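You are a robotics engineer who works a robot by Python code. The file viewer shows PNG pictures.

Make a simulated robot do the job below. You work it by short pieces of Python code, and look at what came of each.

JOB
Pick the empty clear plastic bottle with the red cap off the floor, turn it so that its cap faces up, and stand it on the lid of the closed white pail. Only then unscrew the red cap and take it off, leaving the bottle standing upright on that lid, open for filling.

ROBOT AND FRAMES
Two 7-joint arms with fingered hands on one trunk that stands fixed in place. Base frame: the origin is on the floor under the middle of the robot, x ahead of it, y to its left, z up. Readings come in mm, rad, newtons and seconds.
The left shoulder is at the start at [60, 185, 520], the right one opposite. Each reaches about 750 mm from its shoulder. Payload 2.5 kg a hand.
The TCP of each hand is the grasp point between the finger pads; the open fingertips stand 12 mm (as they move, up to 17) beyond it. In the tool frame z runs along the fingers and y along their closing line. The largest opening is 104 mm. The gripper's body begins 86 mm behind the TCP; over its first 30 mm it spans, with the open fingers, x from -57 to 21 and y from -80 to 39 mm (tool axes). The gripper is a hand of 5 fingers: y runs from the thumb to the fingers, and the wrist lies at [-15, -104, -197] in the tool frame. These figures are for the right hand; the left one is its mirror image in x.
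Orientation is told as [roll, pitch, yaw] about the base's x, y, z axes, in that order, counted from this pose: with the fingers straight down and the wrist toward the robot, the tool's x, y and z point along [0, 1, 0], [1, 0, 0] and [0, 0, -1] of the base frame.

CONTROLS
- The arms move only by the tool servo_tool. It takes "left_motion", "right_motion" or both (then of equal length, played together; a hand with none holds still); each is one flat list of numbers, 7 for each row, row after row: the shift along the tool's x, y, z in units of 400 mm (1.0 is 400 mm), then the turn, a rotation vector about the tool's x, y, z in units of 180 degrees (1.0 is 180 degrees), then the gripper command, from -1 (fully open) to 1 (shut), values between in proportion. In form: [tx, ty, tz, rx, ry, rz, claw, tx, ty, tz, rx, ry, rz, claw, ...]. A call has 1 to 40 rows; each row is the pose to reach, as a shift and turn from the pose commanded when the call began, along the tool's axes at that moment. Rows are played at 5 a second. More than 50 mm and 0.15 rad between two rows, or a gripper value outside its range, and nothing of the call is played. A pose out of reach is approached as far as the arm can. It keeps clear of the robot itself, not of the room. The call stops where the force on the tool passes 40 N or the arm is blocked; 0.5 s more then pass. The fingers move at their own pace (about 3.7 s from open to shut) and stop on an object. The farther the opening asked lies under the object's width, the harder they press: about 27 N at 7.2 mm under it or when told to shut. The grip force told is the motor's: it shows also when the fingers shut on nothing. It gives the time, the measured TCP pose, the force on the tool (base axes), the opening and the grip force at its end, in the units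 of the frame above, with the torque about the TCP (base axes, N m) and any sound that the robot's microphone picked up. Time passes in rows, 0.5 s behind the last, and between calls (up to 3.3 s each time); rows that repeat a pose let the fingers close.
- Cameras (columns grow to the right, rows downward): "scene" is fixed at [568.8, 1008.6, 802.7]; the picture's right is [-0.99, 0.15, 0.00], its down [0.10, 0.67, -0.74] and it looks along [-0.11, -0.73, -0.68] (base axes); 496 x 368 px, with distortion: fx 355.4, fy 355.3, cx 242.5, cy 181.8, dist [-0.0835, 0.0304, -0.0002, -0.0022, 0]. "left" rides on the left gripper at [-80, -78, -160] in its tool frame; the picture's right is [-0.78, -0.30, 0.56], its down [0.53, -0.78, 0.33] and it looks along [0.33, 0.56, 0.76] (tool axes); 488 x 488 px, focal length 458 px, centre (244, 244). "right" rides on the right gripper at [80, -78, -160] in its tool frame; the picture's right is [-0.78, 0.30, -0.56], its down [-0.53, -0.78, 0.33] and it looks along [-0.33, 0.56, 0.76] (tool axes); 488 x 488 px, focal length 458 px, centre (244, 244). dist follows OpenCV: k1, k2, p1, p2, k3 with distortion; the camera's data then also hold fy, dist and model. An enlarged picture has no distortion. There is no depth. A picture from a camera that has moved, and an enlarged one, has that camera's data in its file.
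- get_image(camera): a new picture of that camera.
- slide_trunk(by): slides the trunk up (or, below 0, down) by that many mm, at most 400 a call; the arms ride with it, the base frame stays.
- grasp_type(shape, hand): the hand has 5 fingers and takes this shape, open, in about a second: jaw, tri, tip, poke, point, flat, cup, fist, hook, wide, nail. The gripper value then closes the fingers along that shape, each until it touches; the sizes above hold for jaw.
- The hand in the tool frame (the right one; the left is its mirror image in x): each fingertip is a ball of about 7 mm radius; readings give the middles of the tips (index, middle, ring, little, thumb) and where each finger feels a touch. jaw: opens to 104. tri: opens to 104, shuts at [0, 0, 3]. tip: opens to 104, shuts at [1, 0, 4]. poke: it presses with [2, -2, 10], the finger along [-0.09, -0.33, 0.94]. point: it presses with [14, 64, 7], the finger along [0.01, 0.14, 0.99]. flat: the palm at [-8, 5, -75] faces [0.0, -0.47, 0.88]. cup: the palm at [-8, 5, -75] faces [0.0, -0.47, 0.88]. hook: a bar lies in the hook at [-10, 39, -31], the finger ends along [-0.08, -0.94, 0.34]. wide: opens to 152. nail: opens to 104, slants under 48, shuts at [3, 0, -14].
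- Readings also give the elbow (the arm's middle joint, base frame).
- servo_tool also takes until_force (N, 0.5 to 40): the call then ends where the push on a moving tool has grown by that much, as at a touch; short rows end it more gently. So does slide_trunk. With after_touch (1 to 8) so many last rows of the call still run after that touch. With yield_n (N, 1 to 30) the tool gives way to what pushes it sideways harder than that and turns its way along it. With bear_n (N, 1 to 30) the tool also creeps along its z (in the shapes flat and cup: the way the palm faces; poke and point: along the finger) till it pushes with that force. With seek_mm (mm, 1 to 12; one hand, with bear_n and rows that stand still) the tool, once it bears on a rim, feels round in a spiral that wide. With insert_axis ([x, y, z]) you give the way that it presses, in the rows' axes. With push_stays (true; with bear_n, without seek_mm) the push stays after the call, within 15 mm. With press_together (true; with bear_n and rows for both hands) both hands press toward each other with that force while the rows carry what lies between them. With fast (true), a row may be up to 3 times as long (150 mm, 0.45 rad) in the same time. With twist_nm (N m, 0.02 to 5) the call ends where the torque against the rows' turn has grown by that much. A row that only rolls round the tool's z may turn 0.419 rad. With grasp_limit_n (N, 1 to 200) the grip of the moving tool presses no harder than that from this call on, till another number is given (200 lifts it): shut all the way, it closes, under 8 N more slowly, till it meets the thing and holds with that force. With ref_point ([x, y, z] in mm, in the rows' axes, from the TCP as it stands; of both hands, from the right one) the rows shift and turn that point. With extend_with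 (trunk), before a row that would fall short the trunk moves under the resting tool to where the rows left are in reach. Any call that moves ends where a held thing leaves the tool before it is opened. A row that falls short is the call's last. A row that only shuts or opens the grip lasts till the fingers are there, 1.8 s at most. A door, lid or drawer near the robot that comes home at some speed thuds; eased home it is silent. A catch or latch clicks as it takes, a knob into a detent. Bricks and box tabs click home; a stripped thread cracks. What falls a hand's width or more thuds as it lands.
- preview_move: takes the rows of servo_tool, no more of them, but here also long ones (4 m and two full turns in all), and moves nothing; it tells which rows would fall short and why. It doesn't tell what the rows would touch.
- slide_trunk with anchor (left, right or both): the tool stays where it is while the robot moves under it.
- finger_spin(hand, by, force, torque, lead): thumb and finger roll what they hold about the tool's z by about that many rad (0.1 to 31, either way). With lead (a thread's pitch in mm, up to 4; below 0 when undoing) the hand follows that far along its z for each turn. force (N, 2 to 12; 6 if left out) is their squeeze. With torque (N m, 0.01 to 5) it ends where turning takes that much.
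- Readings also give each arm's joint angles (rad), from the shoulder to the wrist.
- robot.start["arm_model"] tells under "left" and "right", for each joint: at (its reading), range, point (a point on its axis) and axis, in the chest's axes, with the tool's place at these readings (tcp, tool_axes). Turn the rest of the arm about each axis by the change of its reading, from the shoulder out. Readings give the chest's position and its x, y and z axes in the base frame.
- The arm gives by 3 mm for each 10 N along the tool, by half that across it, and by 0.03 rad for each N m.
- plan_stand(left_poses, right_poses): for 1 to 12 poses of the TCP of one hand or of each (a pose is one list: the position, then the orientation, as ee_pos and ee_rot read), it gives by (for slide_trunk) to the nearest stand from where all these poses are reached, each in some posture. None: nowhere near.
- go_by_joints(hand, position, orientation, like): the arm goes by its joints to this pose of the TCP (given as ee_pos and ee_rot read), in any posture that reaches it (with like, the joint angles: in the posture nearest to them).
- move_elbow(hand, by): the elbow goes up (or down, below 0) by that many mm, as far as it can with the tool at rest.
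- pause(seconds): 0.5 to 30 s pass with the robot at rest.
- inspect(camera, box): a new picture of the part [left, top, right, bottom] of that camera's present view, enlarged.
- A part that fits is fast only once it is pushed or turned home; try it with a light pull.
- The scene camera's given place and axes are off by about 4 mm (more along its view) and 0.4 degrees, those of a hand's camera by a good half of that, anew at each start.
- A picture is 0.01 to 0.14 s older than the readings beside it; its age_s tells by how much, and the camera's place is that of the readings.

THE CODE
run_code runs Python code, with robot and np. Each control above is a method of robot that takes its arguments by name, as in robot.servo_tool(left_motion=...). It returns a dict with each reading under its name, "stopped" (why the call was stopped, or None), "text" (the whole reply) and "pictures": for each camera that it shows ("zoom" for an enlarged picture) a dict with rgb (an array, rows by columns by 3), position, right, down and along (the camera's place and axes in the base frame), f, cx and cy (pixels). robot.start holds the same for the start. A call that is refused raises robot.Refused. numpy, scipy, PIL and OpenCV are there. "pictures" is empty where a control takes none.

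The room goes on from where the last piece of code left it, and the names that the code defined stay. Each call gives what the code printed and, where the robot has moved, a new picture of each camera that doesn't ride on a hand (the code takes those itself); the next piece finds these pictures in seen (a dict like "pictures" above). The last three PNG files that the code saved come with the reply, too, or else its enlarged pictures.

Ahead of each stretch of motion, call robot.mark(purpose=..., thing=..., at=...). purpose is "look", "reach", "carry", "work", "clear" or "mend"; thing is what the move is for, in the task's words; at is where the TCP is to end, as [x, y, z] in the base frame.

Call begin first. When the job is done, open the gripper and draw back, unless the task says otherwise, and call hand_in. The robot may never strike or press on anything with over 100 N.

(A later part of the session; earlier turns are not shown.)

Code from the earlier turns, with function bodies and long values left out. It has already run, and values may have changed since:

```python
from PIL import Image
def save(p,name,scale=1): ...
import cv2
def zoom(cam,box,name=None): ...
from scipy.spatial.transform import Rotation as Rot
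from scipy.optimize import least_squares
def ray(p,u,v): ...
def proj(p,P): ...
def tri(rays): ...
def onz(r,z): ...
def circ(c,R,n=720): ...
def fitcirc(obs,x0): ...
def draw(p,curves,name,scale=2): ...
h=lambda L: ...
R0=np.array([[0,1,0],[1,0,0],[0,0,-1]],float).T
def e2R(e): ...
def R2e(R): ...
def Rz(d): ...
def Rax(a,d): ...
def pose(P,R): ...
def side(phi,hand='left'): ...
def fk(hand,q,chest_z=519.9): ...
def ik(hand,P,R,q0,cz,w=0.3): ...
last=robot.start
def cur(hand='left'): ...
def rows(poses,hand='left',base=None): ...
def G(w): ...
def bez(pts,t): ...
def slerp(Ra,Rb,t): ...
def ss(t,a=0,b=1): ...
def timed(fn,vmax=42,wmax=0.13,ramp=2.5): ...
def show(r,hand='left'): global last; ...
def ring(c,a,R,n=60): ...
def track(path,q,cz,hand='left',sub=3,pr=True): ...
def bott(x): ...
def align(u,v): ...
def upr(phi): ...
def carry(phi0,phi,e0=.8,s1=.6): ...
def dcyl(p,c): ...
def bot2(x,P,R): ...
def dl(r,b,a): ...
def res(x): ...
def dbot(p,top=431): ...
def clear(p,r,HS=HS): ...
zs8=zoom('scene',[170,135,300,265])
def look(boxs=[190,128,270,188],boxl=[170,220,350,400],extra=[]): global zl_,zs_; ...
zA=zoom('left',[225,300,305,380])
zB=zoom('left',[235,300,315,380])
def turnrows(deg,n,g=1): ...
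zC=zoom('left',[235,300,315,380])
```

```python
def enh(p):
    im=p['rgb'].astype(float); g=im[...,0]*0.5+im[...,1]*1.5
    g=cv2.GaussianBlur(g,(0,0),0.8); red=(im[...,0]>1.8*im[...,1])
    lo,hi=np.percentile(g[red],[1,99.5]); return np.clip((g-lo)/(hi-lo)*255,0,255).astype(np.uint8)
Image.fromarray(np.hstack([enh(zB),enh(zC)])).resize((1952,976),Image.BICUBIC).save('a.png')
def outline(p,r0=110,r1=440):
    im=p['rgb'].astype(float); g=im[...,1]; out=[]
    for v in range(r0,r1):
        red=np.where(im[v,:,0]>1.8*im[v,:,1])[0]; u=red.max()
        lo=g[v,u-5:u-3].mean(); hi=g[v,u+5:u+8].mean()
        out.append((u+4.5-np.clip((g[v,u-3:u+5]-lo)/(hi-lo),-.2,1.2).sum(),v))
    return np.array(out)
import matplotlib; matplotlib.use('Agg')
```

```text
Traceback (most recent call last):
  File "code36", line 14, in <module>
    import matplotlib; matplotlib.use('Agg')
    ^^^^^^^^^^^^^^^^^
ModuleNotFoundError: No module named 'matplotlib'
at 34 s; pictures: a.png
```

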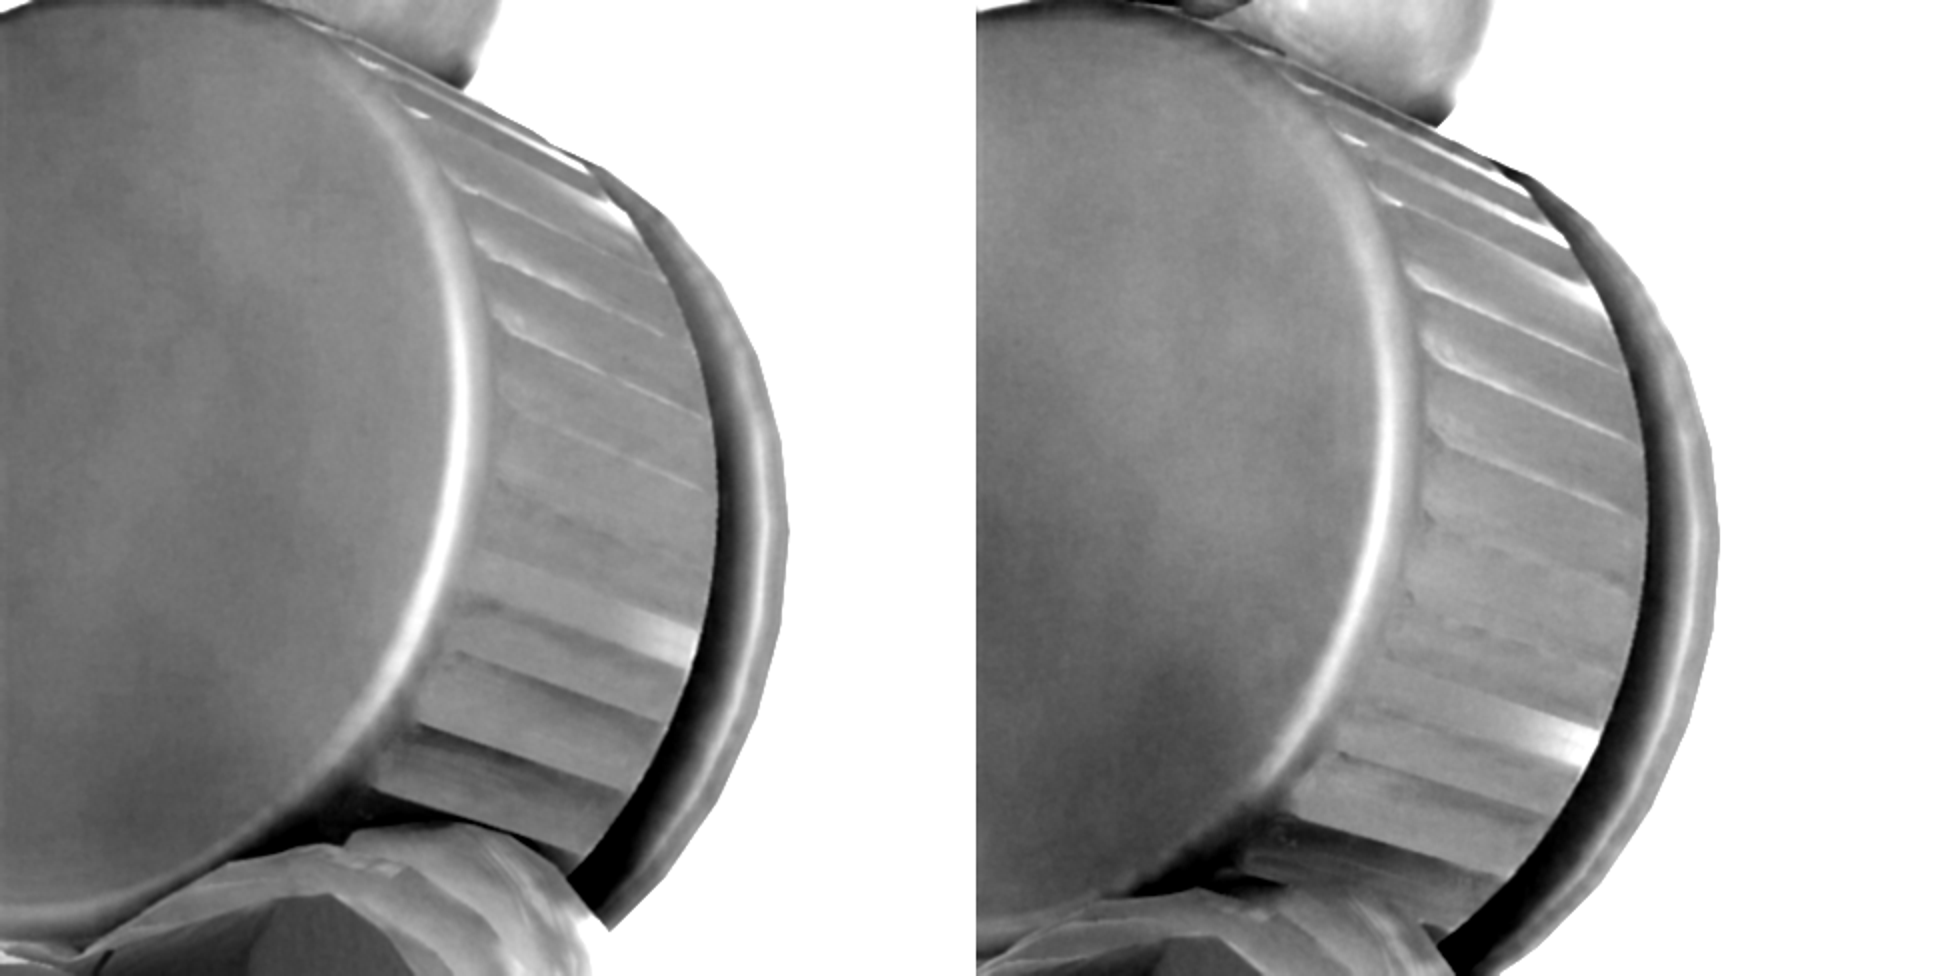

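```python
show(robot.servo_tool(left_motion=[0,0,0,0,0,0,1]*2+turnrows(40,5),bear_n=27,ref_point=[0,-1,0]))
zD=zoom('left',[235,300,315,380]); 
look(boxs=[170,140,300,256],boxl=[190,240,438,488])
Image.fromarray(np.hstack([enh(zC),enh(zD)])).resize((1952,976),Image.BICUBIC).save('b.png')
```

```text
t: 35.7
left_ee_pos: [524.3, 552.7, 420.6]
left_ee_rot: [-0.023, -0.024, 1.308]
left_wrist_force: [1.8, 2.4, 26.6]
left_wrist_torque: [0.14, 0.1, -0.1]
left_grip_width: 20.1
left_grasp_force: 27.1
left_shape: tri
left_fingertips: [[-10.2, 12.2, 2.7], [9.3, 18.2, 2.3], [25.1, -4.0, -65.9], [36.5, -5.4, -69.5], [11.8, -16.9, 1.3]]
left_touch: [[-6.1, 9.7, 2.6], [7.7, 16.2, 3.2], -, -, [10.1, -14.1, 1.2]]
left_joint angles: [1.058, 0.62, 0.031, 0.853, -0.188, -1.497, 0.778]
left_elbow: [260.7, 342.1, 532.5]
left joints allow a turn about the tool's z of: [1.222, -0.349]
trunk travel left (down, up): [-176.0, 674.0]
chest position: [0.1, -0.6, 621.7]
tips scene [[413.0, 194.0], [484.0, 214.0], [562.0, -49.0], [609.0, -61.0], [511.0, 130.0]] hand [[289.0, 209.0], [137.0, 250.0], [-425.0, 379.0], [-550.0, 451.0], [205.0, 545.0]]
at 36 s; pictures: scene, l.png, a.png, b.png
```

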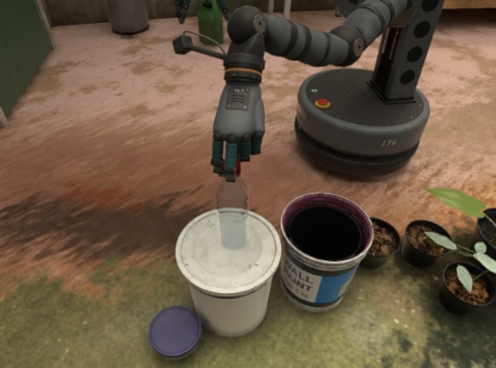

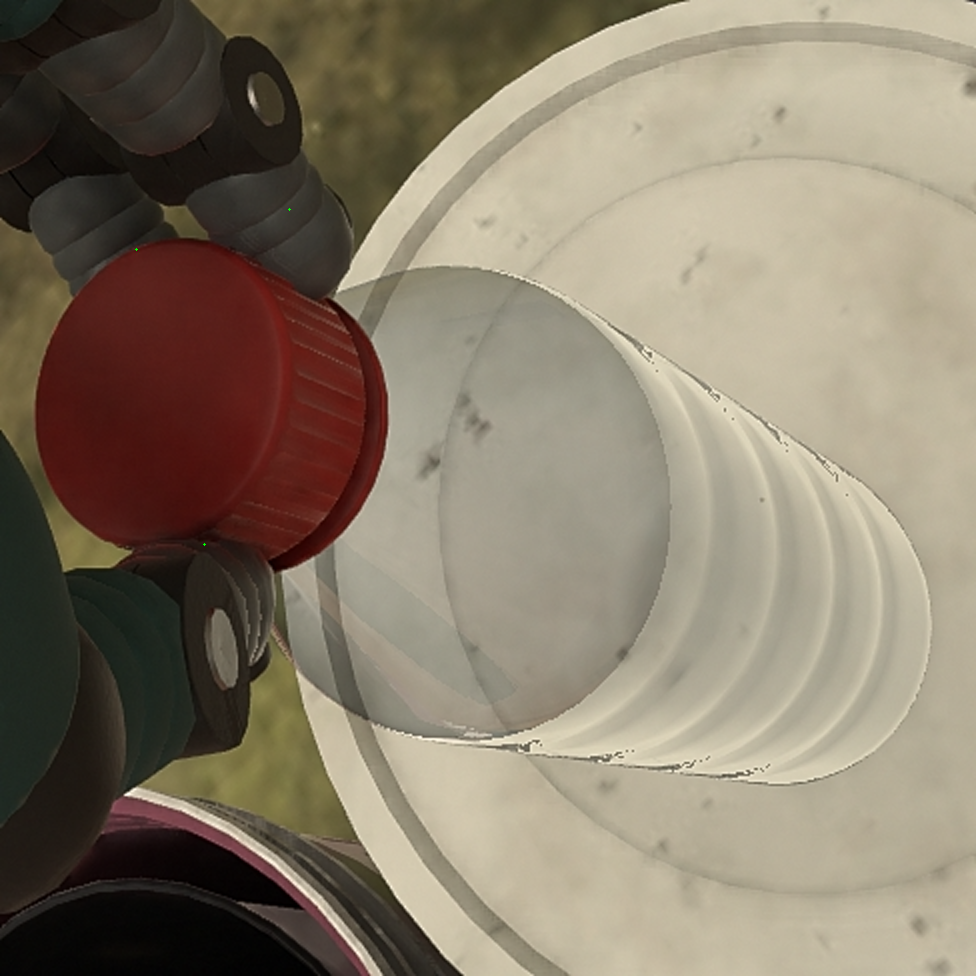

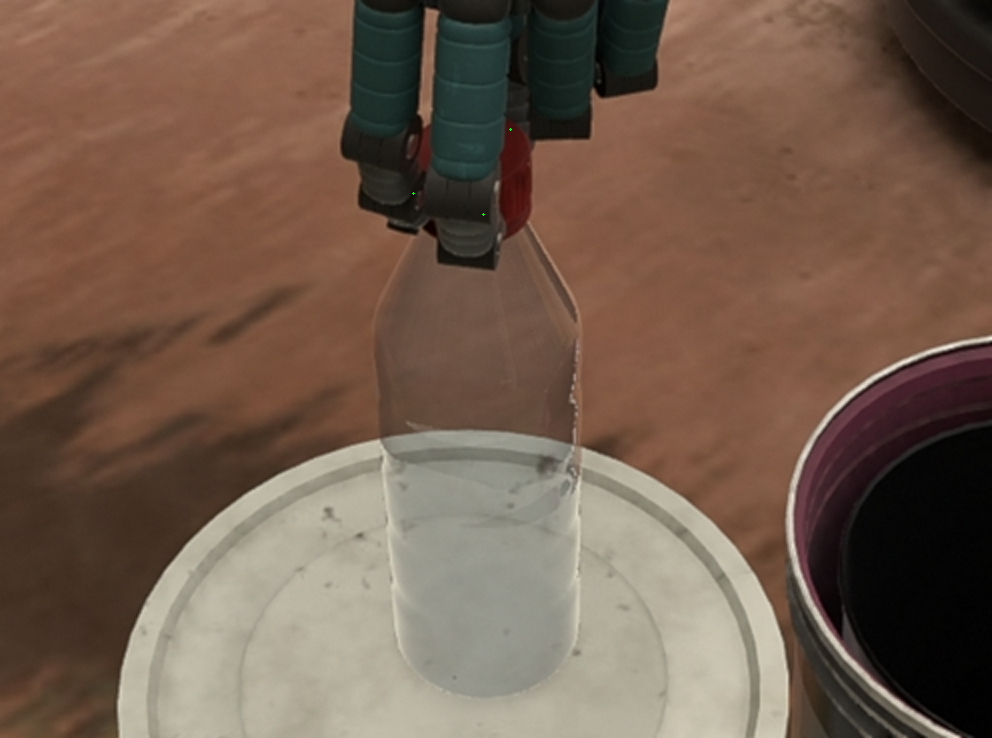

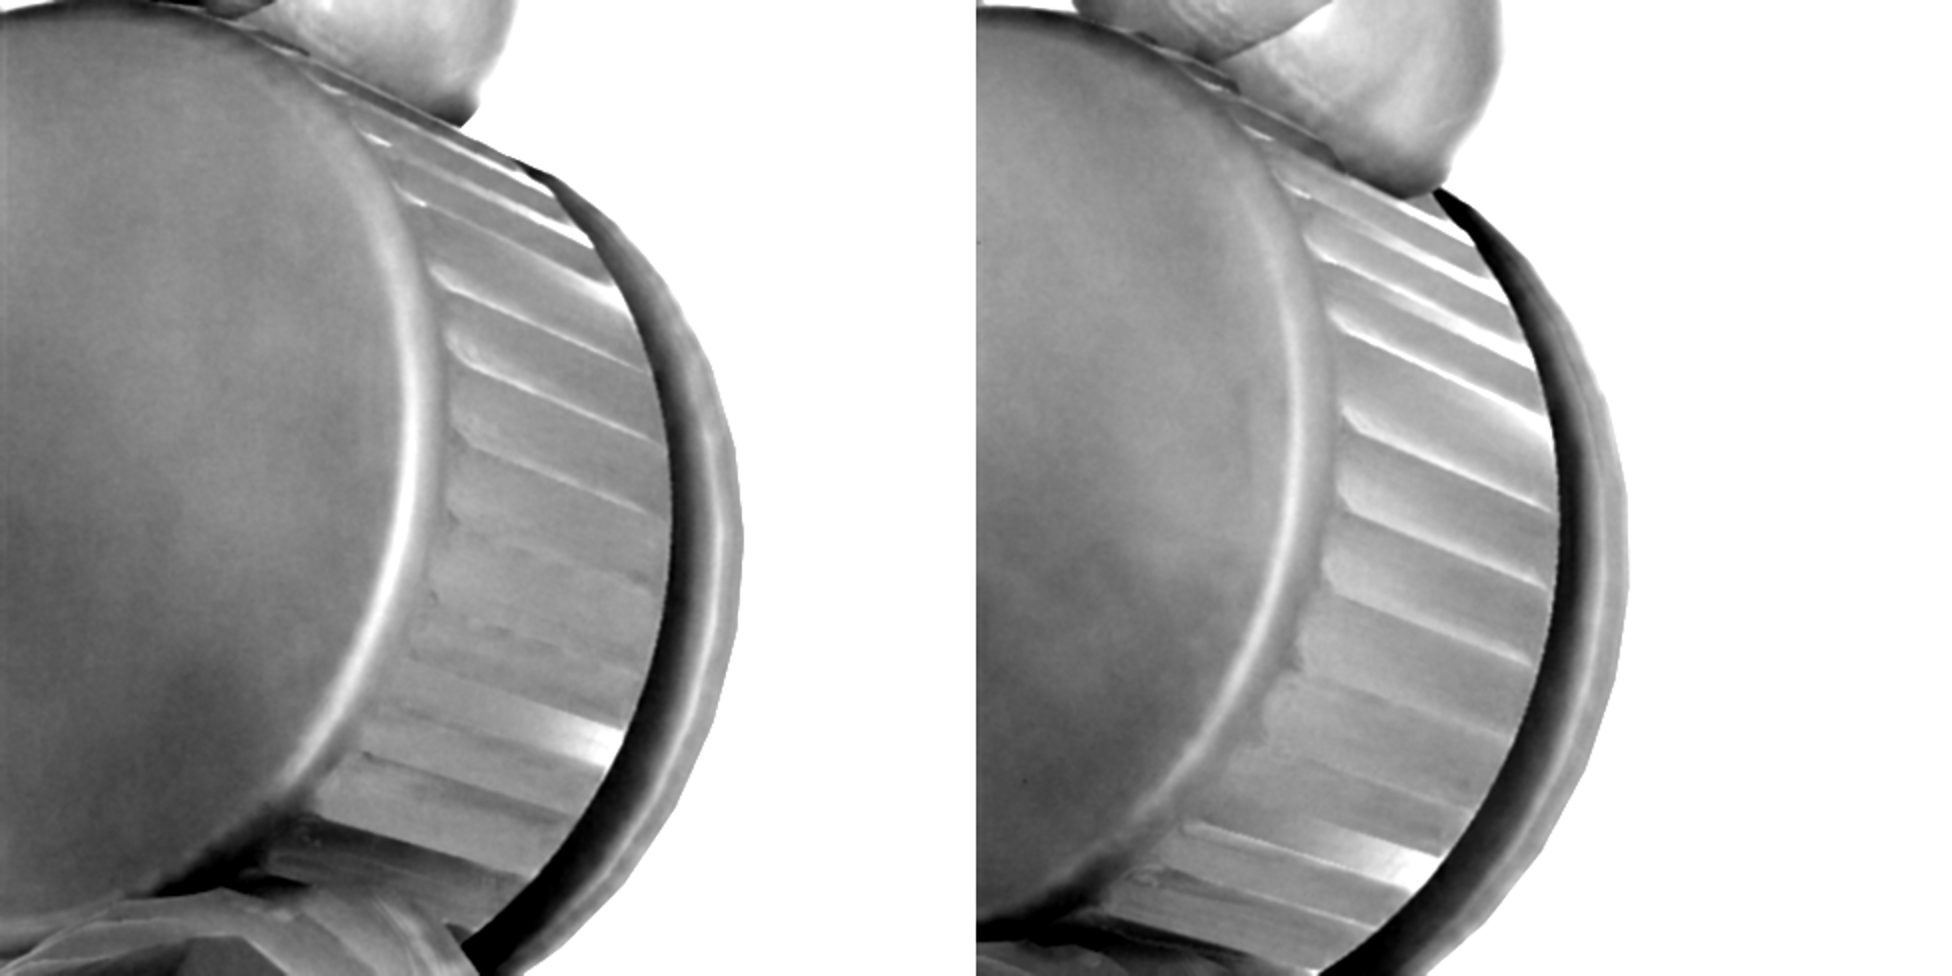

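```python
import re,ast
def cmdpos(hand='left'):
    t=robot.preview_move(**{hand+'_motion':[0,0,0,0,0,0,1]})['text']
    tp=np.array(ast.literal_eval(t.split('(base frame): ')[1].split('\n')[0])); P,R=cur(hand)
    return (tp-np.array(last[hand+'_fingertips'])@R.T)[[0,1,4]].mean(0)
print('commanded',cmdpos(),'measured',cur()[0])
print(last['right_ee_pos'],last['right_ee_rot'],last['right_joint angles'])
# can the right hand get to the lid's nearest place at all?
for z in (330,400):
    Pn=np.array([498,519,z]); print(robot.preview_move(right_motion=rows([(Pn,side(86,'right'),-1)],'right'))['text'].split('\n')[0])
Pr,Rr=cur('right'); qr=np.array(last['right_joint angles'])
H=np.array([490,270,375.])
for phi in (60,75,90,100):
    Rh=side(phi,'right'); Pa=H-Rh[:,2]*70
    pa=timed(lambda t:(bez([Pr,(Pr+Pa)/2+[0,-30,-40],Pa],t),slerp(Rr,Rh,ss(t,0,1)),-1),vmax=35,wmax=0.14)+[(H,Rh,-1)]
    qs=track(pa,qr,620,'right',pr=False,sub=2)
    print(phi,len(pa),qs[-1].round(2),'step',np.abs(np.diff(qs,axis=0)).max().round(2),robot.preview_move(right_motion=rows(pa,'right'))['text'].split('\n')[0][:140])
q=np.array(last['left_joint angles'])
_=track([(np.array([520,545,450.]),Rz(70)@R0),(np.array([520,420,480.]),Rz(30)@R0)]+[(H+[0,0,105],Rz(y)@R0) for y in (-25,0,30,60,90,110)],q,620,sub=5)
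```

```text
commanded [521.279 549.007 402.074] measured [524.3 552.7 420.6]
[524.8, 59.3, 511.5] [-0.001, 0.003, -0.001] [1.487, 0.021, -1.107, 1.349, 0.75, -1.74, 1.075]
right hand would fall short: row 1 (row 1: the arm would meet the robot's body; short by 214.0 mm and 0.681 rad; no clear posture reaches the last pose from here; with extend_with the robot looks for a place from which the rows are in reach)
right hand would fall short: row 1 (row 1: the arm would meet the robot's body; short by 198.0 mm and 0.663 rad; no clear posture reaches the last pose from here; with extend_with the robot looks for a place from which the rows are in reach)
60 16 [ 0.34 -0.4  -0.9   1.06 -1.41 -0.55  3.  ] step 0.31 right hand would fall short: row 15, 16 (row 15: the arm would meet the robot's body; short by 8.0 mm and 0.0 rad; the last pose is in reach
75 16 [ 0.31 -0.4  -0.65  1.06 -1.54 -0.08  3.  ] step 1.2 right hand would fall short: row 16 (row 16: the arm would meet the robot's body; short by 51.0 mm and 0.0 rad; the last pose is in reach wi
90 15 [ 0.69 -0.16 -1.16  0.9   0.79  0.18  1.36] step 0.29 every row is in reach
100 15 [ 0.6  -0.37 -0.47  0.7   1.87 -0.54 -0.35] step 0.42 every row is in reach
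[520. 545. 450.] [ 1.11  0.64  0.02  0.9  -0.15 -1.58  0.65] 0.0 elbow [263. 345. 541.]
[520. 420. 480.] [ 0.89  0.6   0.09  1.48  0.24 -1.8   0.22] 0.0 elbow [246. 338. 496.]
[490. 270. 480.] [ 0.82  0.49  0.09  1.71  0.77 -1.95 -0.27] 0.0 elbow [248. 314. 473.]
[490. 270. 480.] [ 0.79  0.44  0.03  1.86  0.48 -1.99  0.11] 0.0 elbow [247. 301. 463.]
[490. 270. 480.] [ 0.94  0.7  -0.45  1.89  0.53 -2.01  0.9 ] 0.1 elbow [242. 352. 509.]
[490. 270. 480.] [ 1.5   0.82 -1.27  1.74  0.9  -2.01  1.72] 0.0 elbow [258. 370. 612.]
[490. 270. 480.] [ 1.83  0.65 -1.76  1.45  1.29 -2.01  2.25] 0.0 elbow [281. 332. 674.]
[490. 270. 480.] [ 1.91  0.51 -1.96  1.21  1.54 -2.01  2.47] 0.0 elbow [294. 300. 693.]
at 36 s; pictures: scene
```

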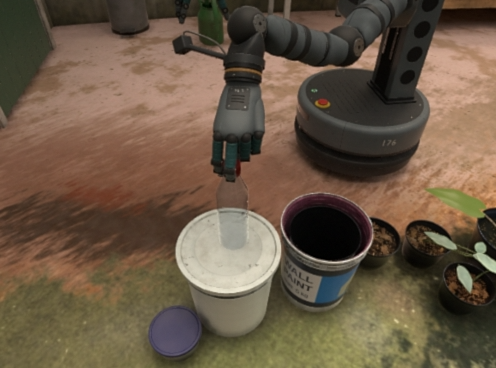

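```python
Pcm=cmdpos(); P,R=cur(); Rcm=Rz(75)@R0
robot.mark(purpose='mend',thing='red cap',at=[520.,553.,426.])
tg=np.array([520,553,422.5])
pa=[(Pcm+(tg-Pcm)*t,Rz(75-18*t)@R0,1) for t in (.25,.5,.75,1)]+[(tg,Rz(57)@R0,1),(tg,Rz(57)@R0,G(42)),(tg+[0,0,2],Rz(57)@R0,G(42)),(tg+[0,0,4],Rz(57)@R0,G(42))]
show(robot.servo_tool(left_motion=rows(pa,base=(Pcm,Rcm))))
look(boxs=[170,140,300,256],boxl=[160,230,370,440],extra=[circ(np.r_[cur()[0][:2],429.5],15.8,60)])
```

```text
t: 38.5
left_ee_pos: [519.9, 553.7, 426.4]
left_ee_rot: [0.001, -0.001, 0.994]
left_wrist_force: [-0.3, -0.7, -0.8]
left_wrist_torque: [-0.04, 0.0, -0.02]
left_grip_width: 42.2
left_grasp_force: 0.0
left_shape: tri
left_fingertips: [[-8.1, 27.2, 3.7], [9.5, 27.1, 4.4], [24.6, -7.0, -57.0], [36.5, -9.4, -62.3], [0.9, -29.0, 3.2]]
left_joint angles: [0.983, 0.686, 0.093, 0.979, 0.017, -1.478, 0.445]
left_elbow: [245.9, 356.9, 520.9]
left joints allow a turn about the tool's z of: [1.047, -0.698]
trunk travel left (down, up): [-176.0, 674.0]
chest position: [1.7, 0.8, 621.6]
tips scene [[401.0, 208.0], [462.0, 229.0], [573.0, -26.0], [622.0, -37.0], [525.0, 93.0]] hand [[415.0, 186.0], [282.0, 279.0], [-257.0, 559.0], [-424.0, 654.0], [530.0, 779.0]]
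at 38 s; pictures: scene, l.png, a.png
```

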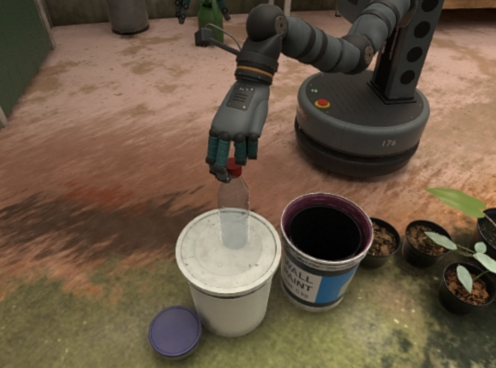

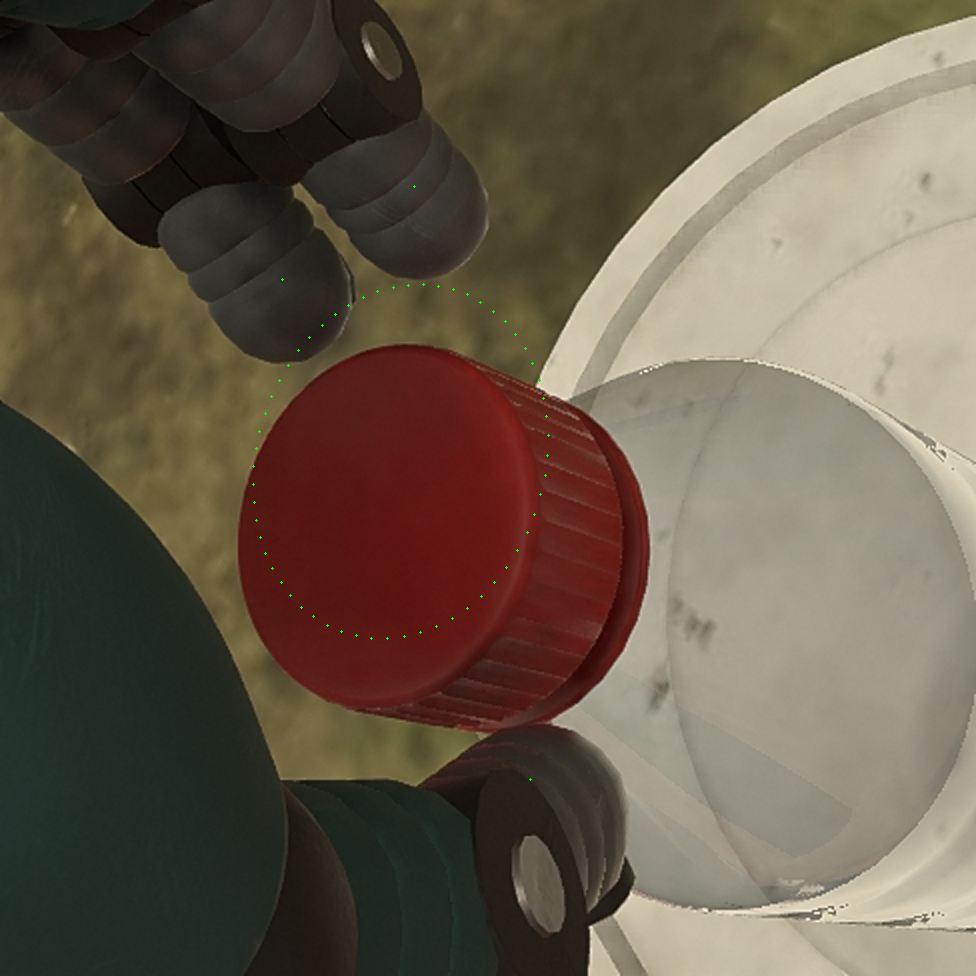

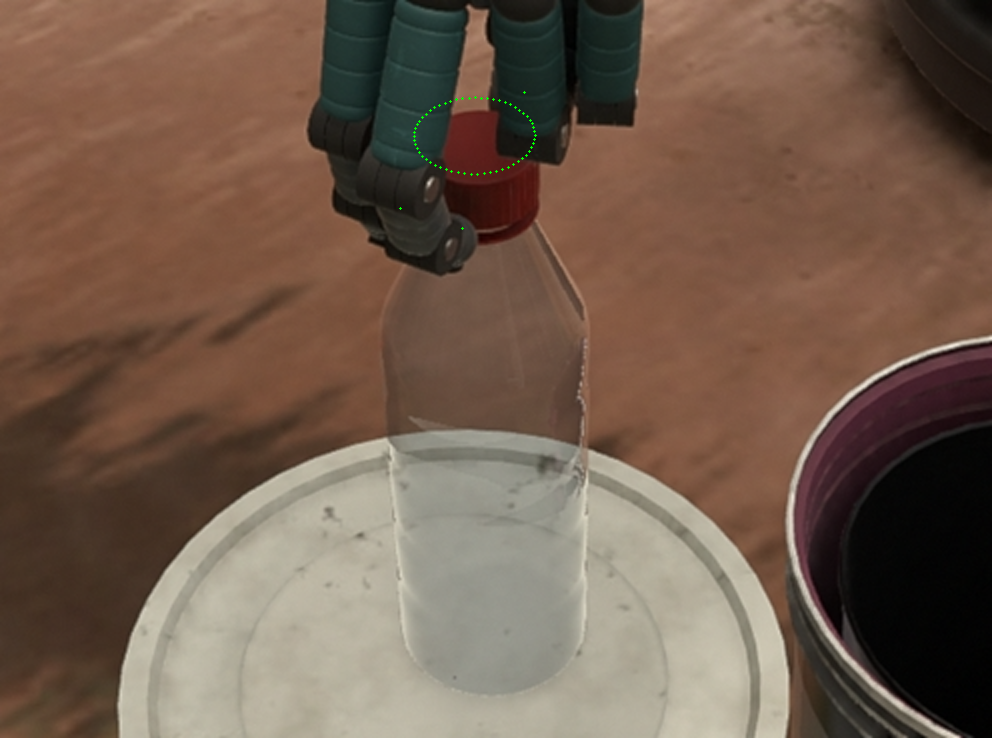

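```python
P,R=cur()
CT=dict(position=np.array([-80,-78,-160.]),right=R.T@zl_['right'],down=R.T@zl_['down'],along=R.T@zl_['along'])
def toolcam(p): return dict(CT,f=p['f'],cx=p['cx'],cy=p['cy'])
def captool(p,uv,z): return onz(ray(toolcam(p),*h([uv])[0]),z)
c_ref=captool(zl_,(391,484),-3.6); c_now=captool(zl_,(385,526),-3.2); CAL=np.array([1.0,0.9,-3.6])-c_ref
print(c_ref,c_now,c_now+CAL,P+R@(c_now+CAL))
q=np.array(last['left_joint angles'])
for H in (np.array([550,225,355.]),np.array([570,190,355.])):
    for phi in (80,88):
        Rh=side(phi,'right'); Pa=H-Rh[:,2]*70
        pa=timed(lambda t:(bez([Pr,(Pr+Pa)/2+[0,-30,-40],Pa],t),slerp(Rr,Rh,ss(t,0,1)),-1),vmax=35,wmax=0.14)+[(H,Rh,-1)]
        qs=track(pa,qr,620,'right',pr=False,sub=2)
        print(H,phi,len(pa),qs[-1].round(2),'step',np.abs(np.diff(qs,axis=0)).max().round(2),robot.preview_move(right_motion=rows(pa,'right'))['text'].split('\n')[0][:140])
    lp=[(np.array([520,545,450.]),Rz(55)@R0,1),(np.array([540,420,455.]),Rz(20)@R0,1)]+[(H+[0,0,95],Rz(y)@R0,1) for y in (-40,-10,20,50,80)]
    _=track(lp,q,620,sub=5); print(robot.preview_move(left_motion=rows(lp))['text'].split('\n')[0])
```

```text
[ 2.773 -1.593 -3.6  ] [ 4.888 -4.591 -3.2  ] [ 3.115 -2.099 -3.2  ] [516.145 553.635 429.601]
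[550. 225. 355.] 80 15 [ 0.68 -0.22 -0.93  0.69  0.48  0.27  1.53] step 0.39 every row is in reach
[550. 225. 355.] 88 15 [ 0.95 -0.19 -1.64  0.51  1.04  0.5   1.72] step 0.4 every row is in reach
[520. 545. 450.] [ 1.03  0.69  0.08  0.99  0.03 -1.53  0.4 ] 0.0 elbow [249. 357. 531.]
[540. 420. 455.] [ 0.88  0.6   0.09  1.36  0.35 -1.66  0.06] 0.0 elbow [244. 338. 495.]
[550. 225. 450.] [ 0.96  0.39 -0.06  1.34  0.8  -1.77 -0.55] 0.0 elbow [276. 287. 493.]
[550. 225. 450.] [ 0.86  0.34 -0.08  1.59  0.46 -1.77 -0.03] 0.0 elbow [267. 273. 469.]
[550. 225. 450.] [ 0.86  0.25 -0.18  1.64  0.08 -1.87  0.42] 0.0 elbow [273. 247. 465.]
[550. 225. 450.] [ 0.94  0.11 -0.23  1.49 -0.3  -2.01  0.79] 0.0 elbow [289. 208. 476.]
[550. 225. 450.] [ 1.06 -0.18  0.04  1.16 -0.87 -2.01  1.06] 0.0 elbow [303. 138. 508.]
every row is in reach
[570. 190. 355.] 80 15 [ 0.77 -0.1  -1.13  0.7   0.72  0.32  1.54] step 0.35 every row is in reach
[570. 190. 355.] 88 15 [ 0.72 -0.31 -0.23  0.47  2.04 -0.58 -0.63] step 0.54 every row is in reach
[520. 545. 450.] [ 1.03  0.69  0.08  0.99  0.03 -1.53  0.4 ] 0.0 elbow [249. 357. 531.]
[540. 420. 455.] [ 0.88  0.6   0.09  1.36  0.35 -1.66  0.06] 0.0 elbow [244. 338. 495.]
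[570. 190. 450.] [ 1.02  0.31 -0.12  1.26  0.74 -1.71 -0.52] 0.0 elbow [290. 266. 501.]
[570. 190. 450.] [ 0.92  0.26 -0.15  1.5   0.4  -1.72  0.01] 0.0 elbow [281. 250. 477.]
[570. 190. 450.] [ 0.93  0.16 -0.24  1.52  0.02 -1.83  0.47] 0.0 elbow [286. 223. 475.]
[570. 190. 450.] [ 1.01  0.04 -0.31  1.34 -0.29 -1.97  0.89] 0.0 elbow [299. 190. 493.]
[570. 190. 450.] [ 1.17 -0.18 -0.09  0.93 -0.71 -2.01  1.25] 0.0 elbow [312. 135. 534.]
left hand would fall short: row 7 (row 7: the arm would meet the other arm; short by 0.0 mm and 0.192 rad; the last pose is in reach with the trunk moved by -50.0 mm; with extend_with the robot looks for a place from which the rows are in reach)
at 38 s; pictures: scene
```

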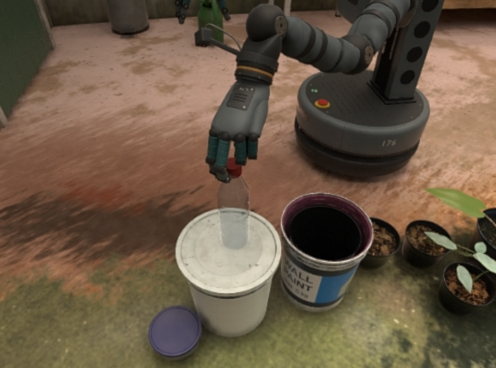

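```python
robot.mark(purpose='mend',thing='red cap',at=[517.,554.,426.])
d=[3.0/400,-0.9/400,0,0,0,0]
show(robot.servo_tool(left_motion=d+[G(37)]+d+[G(37)]+(d+[1])*4,grasp_limit_n=16))
look(boxs=[170,140,300,256],boxl=[190,240,438,488])
```

```text
t: 40.5
left_ee_pos: [516.9, 553.9, 427.2]
left_ee_rot: [0.0, -0.001, 0.992]
left_wrist_force: [0.0, 0.5, -0.1]
left_mean force: [0.01, -0.04, 0.07]
left_wrist_torque: [-0.03, 0.02, -0.02]
left_grip_width: 28.2
left_grasp_force: 10.9
left_shape: tri
left_fingertips: [[-9.2, 20.2, 4.1], [9.1, 19.9, 2.5], [25.3, -5.5, -65.4], [37.7, -6.4, -69.9], [0.8, -19.1, 2.6]]
left_touch: [[-7.5, 16.0, 2.7], [6.4, 14.8, 2.4], -, -, [-0.4, -14.3, 1.4]]
left_joint angles: [0.967, 0.691, 0.101, 1.0, 0.024, -1.489, 0.442]
left_elbow: [242.6, 361.3, 517.4]
left joints allow a turn about the tool's z of: [1.047, -0.698]
trunk travel left (down, up): [-176.0, 674.0]
chest position: [1.7, 0.7, 621.6]
tips scene [[421.0, 189.0], [485.0, 203.0], [586.0, -53.0], [635.0, -59.0], [520.0, 109.0]] hand [[271.0, 152.0], [139.0, 231.0], [-419.0, 387.0], [-563.0, 457.0], [304.0, 515.0]]
at 40 s; pictures: scene, l.png, a.png
```

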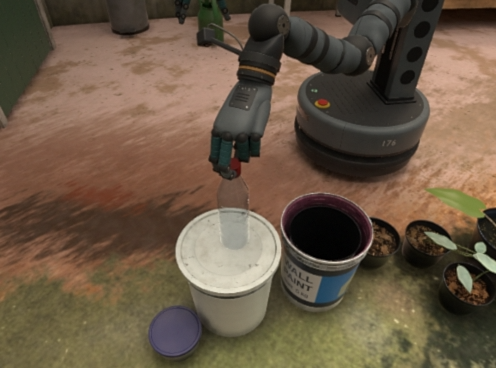

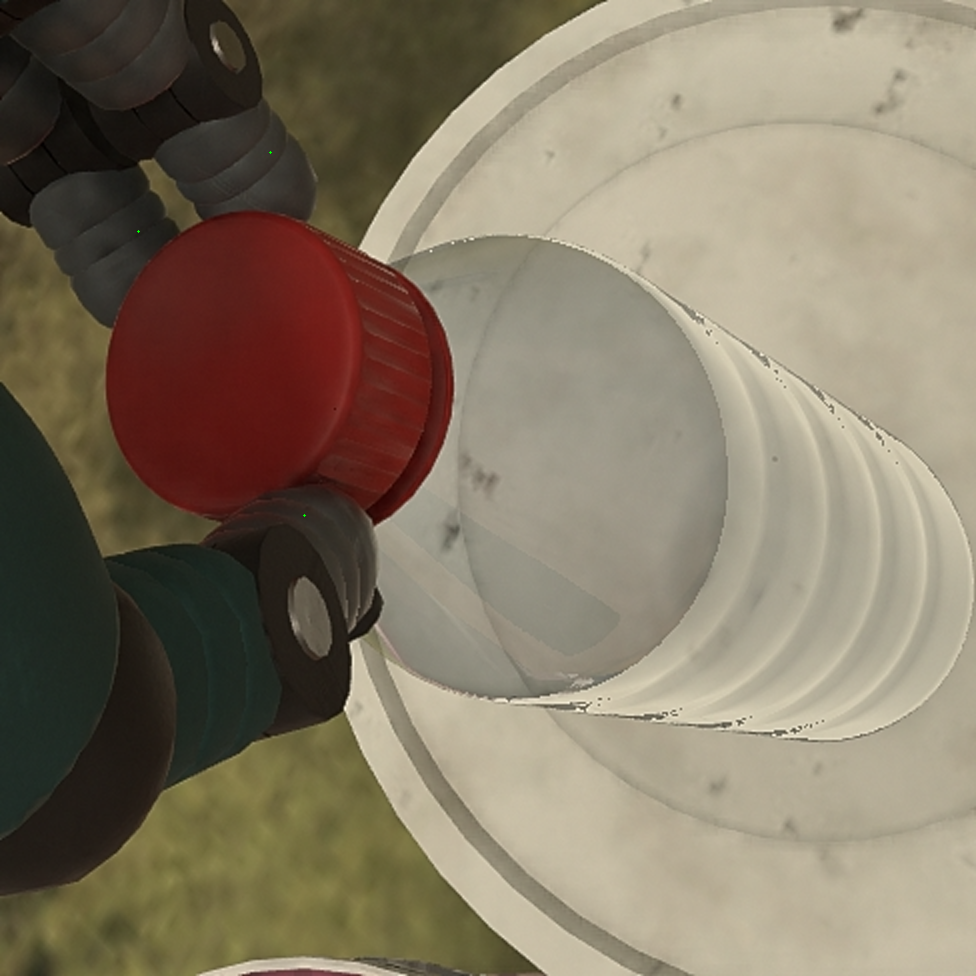

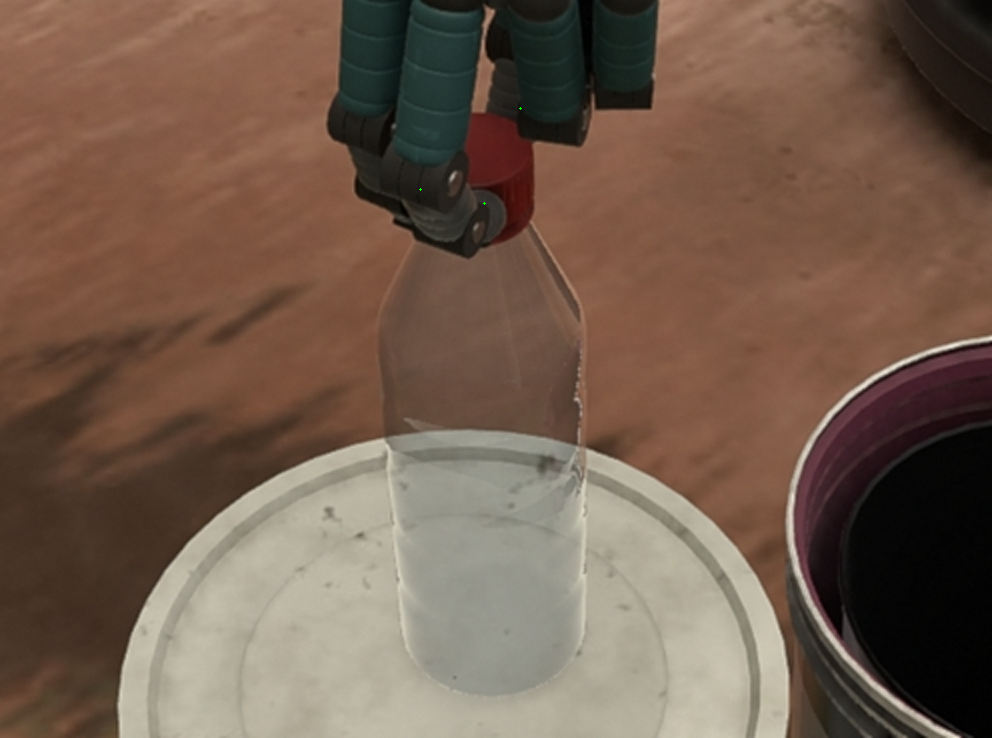

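```python
P,R=cur(); Pr,Rr=cur('right'); Plid=P.copy()
H=np.array([550,225,355.]); Rh=side(80,'right'); Hl=H+[0,0,100]+Rh[:,2]*1
n=18; v=np.array([min(1,(i+.6)/3,(n-i-.4)/3) for i in range(n)]); U=np.cumsum(v)/v.sum()
def lpose(u):
    xy=bez([P,(P+Hl)/2+[25,0,0],Hl+Rh[:,2]*80,Hl],ss(u,0.03,1)); xy[2]=P[2]+(Hl[2]-P[2])*min(1,np.sin(min(1,u/.2)*np.pi/2))
    return xy,Rz(57-97*u)@R0,1
lp=[lpose(u) for u in U]
rp=[(bez([Pr,Pr+[10,0,-90],H-Rh[:,2]*110,H],u),slerp(Rr,Rh,min(1,u/.85)),-1) for u in U]
ml,mr=rows(lp),rows(rp,'right')
for (a_,_,_),(b_,r_,_) in zip(lp,rp): print(a_.round(),b_.round(),(r_.T@(a_-[0,0,100]-b_)).round())
pv=robot.preview_move(left_motion=ml,right_motion=mr)['text']; print(pv)
qs=track(rp,np.array(last['right_joint angles']),620,'right',pr=False,sub=2); print(qs[-1],np.abs(np.diff(qs,axis=0)).max())
def steps(pa,hand): 
    L=[cur(hand)]+[(p,r) for p,r,_ in pa]
    return max(np.linalg.norm(b[0]-a[0]) for a,b in zip(L,L[1:])),max(Rot.from_matrix(a[1].T@b[1]).magnitude() for a,b in zip(L,L[1:]))
print(steps(lp,'left'),steps(rp,'right'))
if pv.startswith('every row'):
    robot.mark(purpose='mend',thing='clear plastic bottle',at=[float(v) for v in Hl])
    last=robot.servo_tool(left_motion=ml,right_motion=mr); print(last['text'])
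    save(robot.get_image(camera='right')['pictures']['right'],'r.png',2)
    save(robot.get_image(camera='left')['pictures']['left'],'l.png',2)
    save(zoom('scene',[130,20,300,170]),'a.png',2)
```

```text
[517. 554. 430.] [525.  60. 508.] [490.  -9. 189.]
[517. 553. 437.] [526.  60. 499.] [478. -14. 203.]
[519. 546. 448.] [527.  61. 484.] [449. -19. 226.]
[524. 526. 454.] [529.  65. 468.] [404. -22. 250.]
[530. 499. 455.] [530.  69. 453.] [349. -22. 269.]
[537. 467. 455.] [531.  75. 438.] [289. -20. 277.]
[544. 433. 455.] [532.  83. 424.] [230. -16. 273.]
[549. 398. 455.] [533.  91. 411.] [174. -13. 260.]
[554. 365. 455.] [534. 102. 400.] [124.  -9. 238.]
[556. 335. 455.] [535. 113. 389.] [ 82.  -6. 209.]
[557. 307. 455.] [536. 126. 380.] [ 48.  -4. 177.]
[556. 283. 455.] [538. 141. 372.] [ 23.  -3. 142.]
[555. 262. 455.] [540. 157. 366.] [  6.  -2. 107.]
[553. 246. 455.] [542. 174. 361.] [-3. -1. 73.]
[551. 234. 455.] [545. 193. 357.] [-2. -0. 42.]
[550. 228. 455.] [547. 210. 355.] [-0. -0. 18.]
[550. 226. 455.] [549. 221. 355.] [-0. -0.  5.]
[550. 226. 455.] [550. 225. 355.] [ 0. -0.  1.]
every row is in reach
left fingertips at the last pose, as now bent (base frame): [[561.0, 206.0, 451.0], [572.0, 221.0, 452.0], [562.0, 250.0, 520.0], [570.0, 259.0, 525.0], [536.0, 239.0, 453.0]]
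right fingertips at the last pose, as now bent (base frame): [[607.0, 218.0, 362.0], [608.0, 219.0, 345.0], [608.0, 215.0, 328.0], [602.0, 197.0, 313.0], [492.0, 237.0, 356.0]]
[ 0.673 -0.22  -0.921  0.691  0.446  0.264  1.545] 0.20864423989584283
(np.float64(35.04794446958262), 0.1113795641075332) (np.float64(19.075913674148495), 0.12241058429541249)
t: 45.3
left_ee_pos: [550.3, 226.4, 454.8]
left_ee_rot: [-0.004, -0.004, -0.696]
left_wrist_force: [-0.7, -0.5, -0.7]
left_wrist_torque: [-0.01, -0.01, 0.02]
left_grip_width: 28.0
left_grasp_force: 11.3
left_shape: tri
left_fingertips: [[-9.2, 20.2, 4.1], [9.1, 19.9, 2.5], [24.8, -5.4, -66.6], [36.8, -5.4, -69.8], [-1.1, -19.5, 1.7]]
left_touch: [[-8.0, 15.7, 2.6], [6.6, 15.0, 3.5], -, -, [-1.0, -14.6, 2.1]]
left_joint angles: [0.969, 0.401, -0.065, 1.351, 0.806, -1.777, -0.529]
left_elbow: [274.9, 291.4, 496.7]
right_ee_pos: [549.3, 223.8, 355.5]
right_ee_rot: [1.57, -0.001, -0.175]
right_wrist_force: [-1.0, -0.1, 0.6]
right_wrist_torque: [0.0, 0.0, 0.0]
right_grip_width: 104.1
right_grasp_force: 0.1
right_shape: jaw
right_fingertips: [[6.0, 57.6, 3.3], [-11.5, 59.0, 4.7], [-27.9, 59.4, -0.2], [-42.9, 56.7, -18.1], [0.5, -59.0, 2.1]]
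right_joint angles: [0.681, -0.188, -0.986, 0.731, 0.621, 0.267, 1.426]
right_elbow: [231.5, -117.7, 423.5]
left joints allow a turn about the tool's z of: [0.873, -2.618]
right joints allow a turn about the tool's z of: [0.175, 0.0]
trunk travel left (down, up): [-176.0, 674.0]
chest position: [1.7, 0.4, 621.5]
chest axes: [[1.0, 0.0, -0.0043], [0.0, 1.0, -0.0017], [0.0043, 0.0017, 1.0]]
at 46 s; pictures: scene, r.png, l.png, a.png
```

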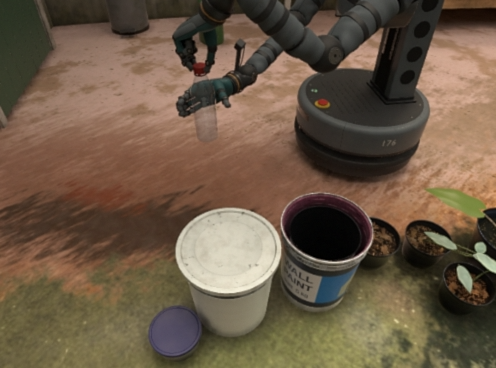

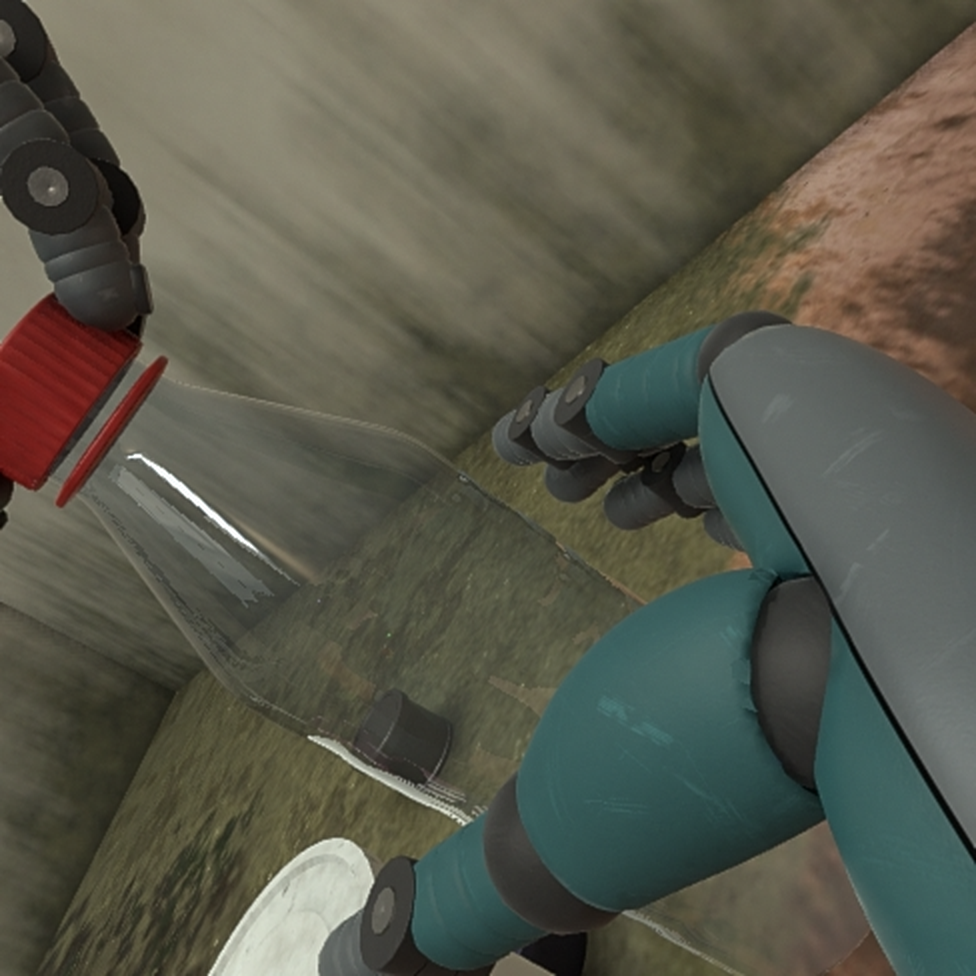

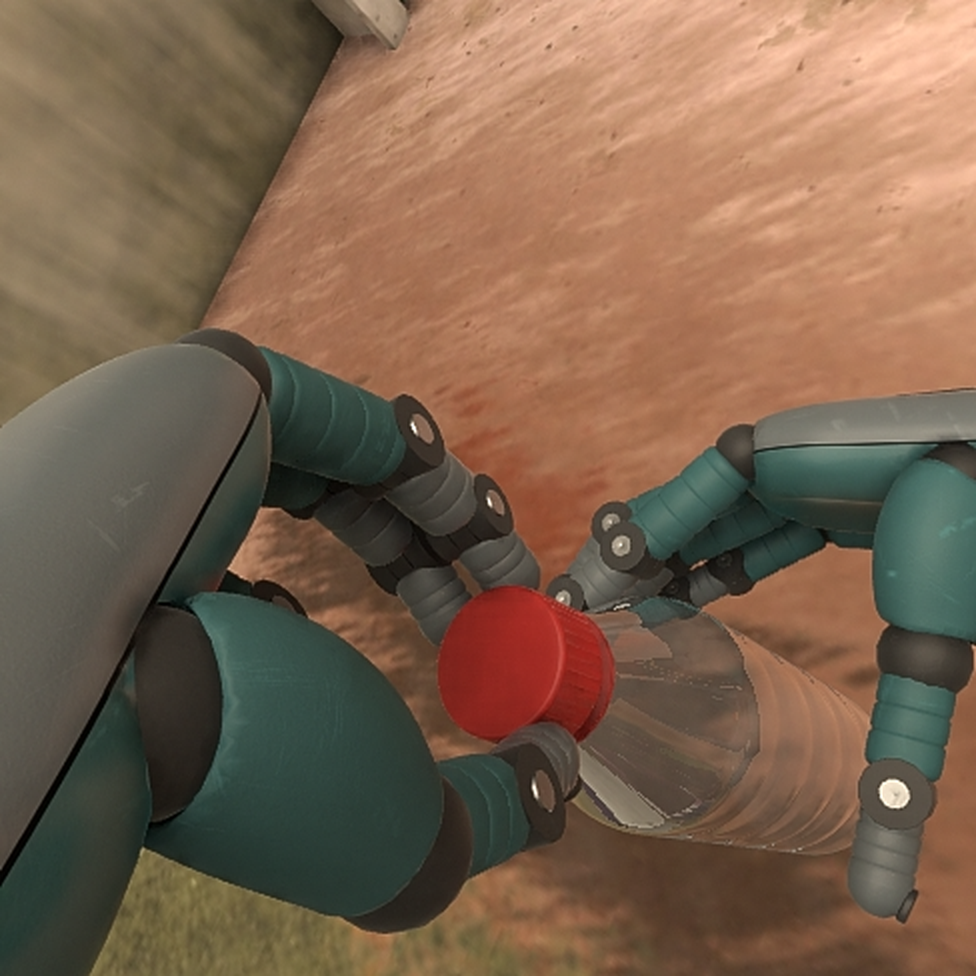

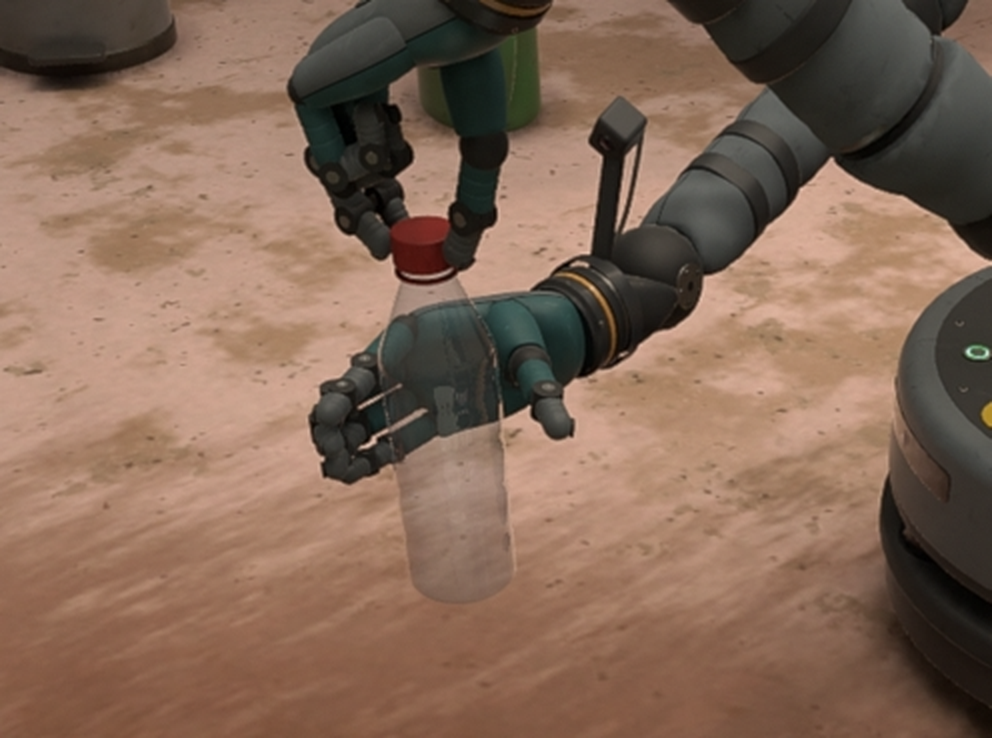

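```python
Pr,Rr=cur('right'); P,R=cur()
rr=robot.get_image(camera='right')['pictures']['right']; ll=robot.get_image(camera='left')['pictures']['left']; sa=zoom('scene',[130,20,300,170])
rt=Pr+np.array(last['right_fingertips'])@Rr.T
print('right tips in right cam',(proj(rr,rt)*2+1).round().tolist()); print('in left',(proj(ll,rt)*2+1).round().tolist()); print('scene',(proj(sa,rt)*2+1).round().tolist())
def res(x):
    b=Pr+Rr@[0,x[0],x[1]]; a=Rr@np.array([1,x[2],x[3]]); a/=np.linalg.norm(a); out=[]
    for u,v in h([(415,440),(470,483),(555,542),(640,603),(255,708),(310,738),(400,790),(465,825),(660,935),(720,968)]): out.append(dl(ray(rr,u,v),b,a)-28.6)
    for u,v in h([(165,357),(59,507)]): out.append(dl(ray(rr,u,v),b,a)-15.6)
    for u,v in h([(720,622),(800,675),(850,705),(680,837),(760,849),(820,855)]): out.append(dl(ray(ll,u,v),b,a)-28.6)
    return out
f=least_squares(res,[0,0,0,0]); print(f.x,f.fun.round(1))
print('scene',[Rr.T@(tri([ray(sa,*h([uv])[0]),(Pr+[0,0,dz],Rr[:,1])])[0]-Pr) for uv,dz in (((446,425),0),((556,422),0),((337,408),6))])
zR0=zoom('right',[0,130,130,260]); save(zR0,'r.png',2)
```

```text
right tips in right cam [[517.0, 440.0], [568.0, 476.0], [628.0, 503.0], [720.0, 521.0], [358.0, 951.0]]
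in left [[549.0, 627.0], [570.0, 640.0], [599.0, 637.0], [649.0, 608.0], [883.0, 865.0]]
scene [[332.0, 402.0], [332.0, 433.0], [337.0, 456.0], [350.0, 462.0], [560.0, 413.0]]
[-0.507  1.092  0.024 -0.013] [ 1.9  1.5  2.   2.3  1.   0.8  0.9  0.5  0.3  0.   0.2  1.  -0.1 -0.2  0.8  2.5  1.8 -0. ]
scene [array([-3.154, -0.138,  1.856]), array([ -2.137, -56.822,   1.25 ]), array([ 3.91 , 55.45 ,  1.201])]
at 46 s; pictures: r.png
```

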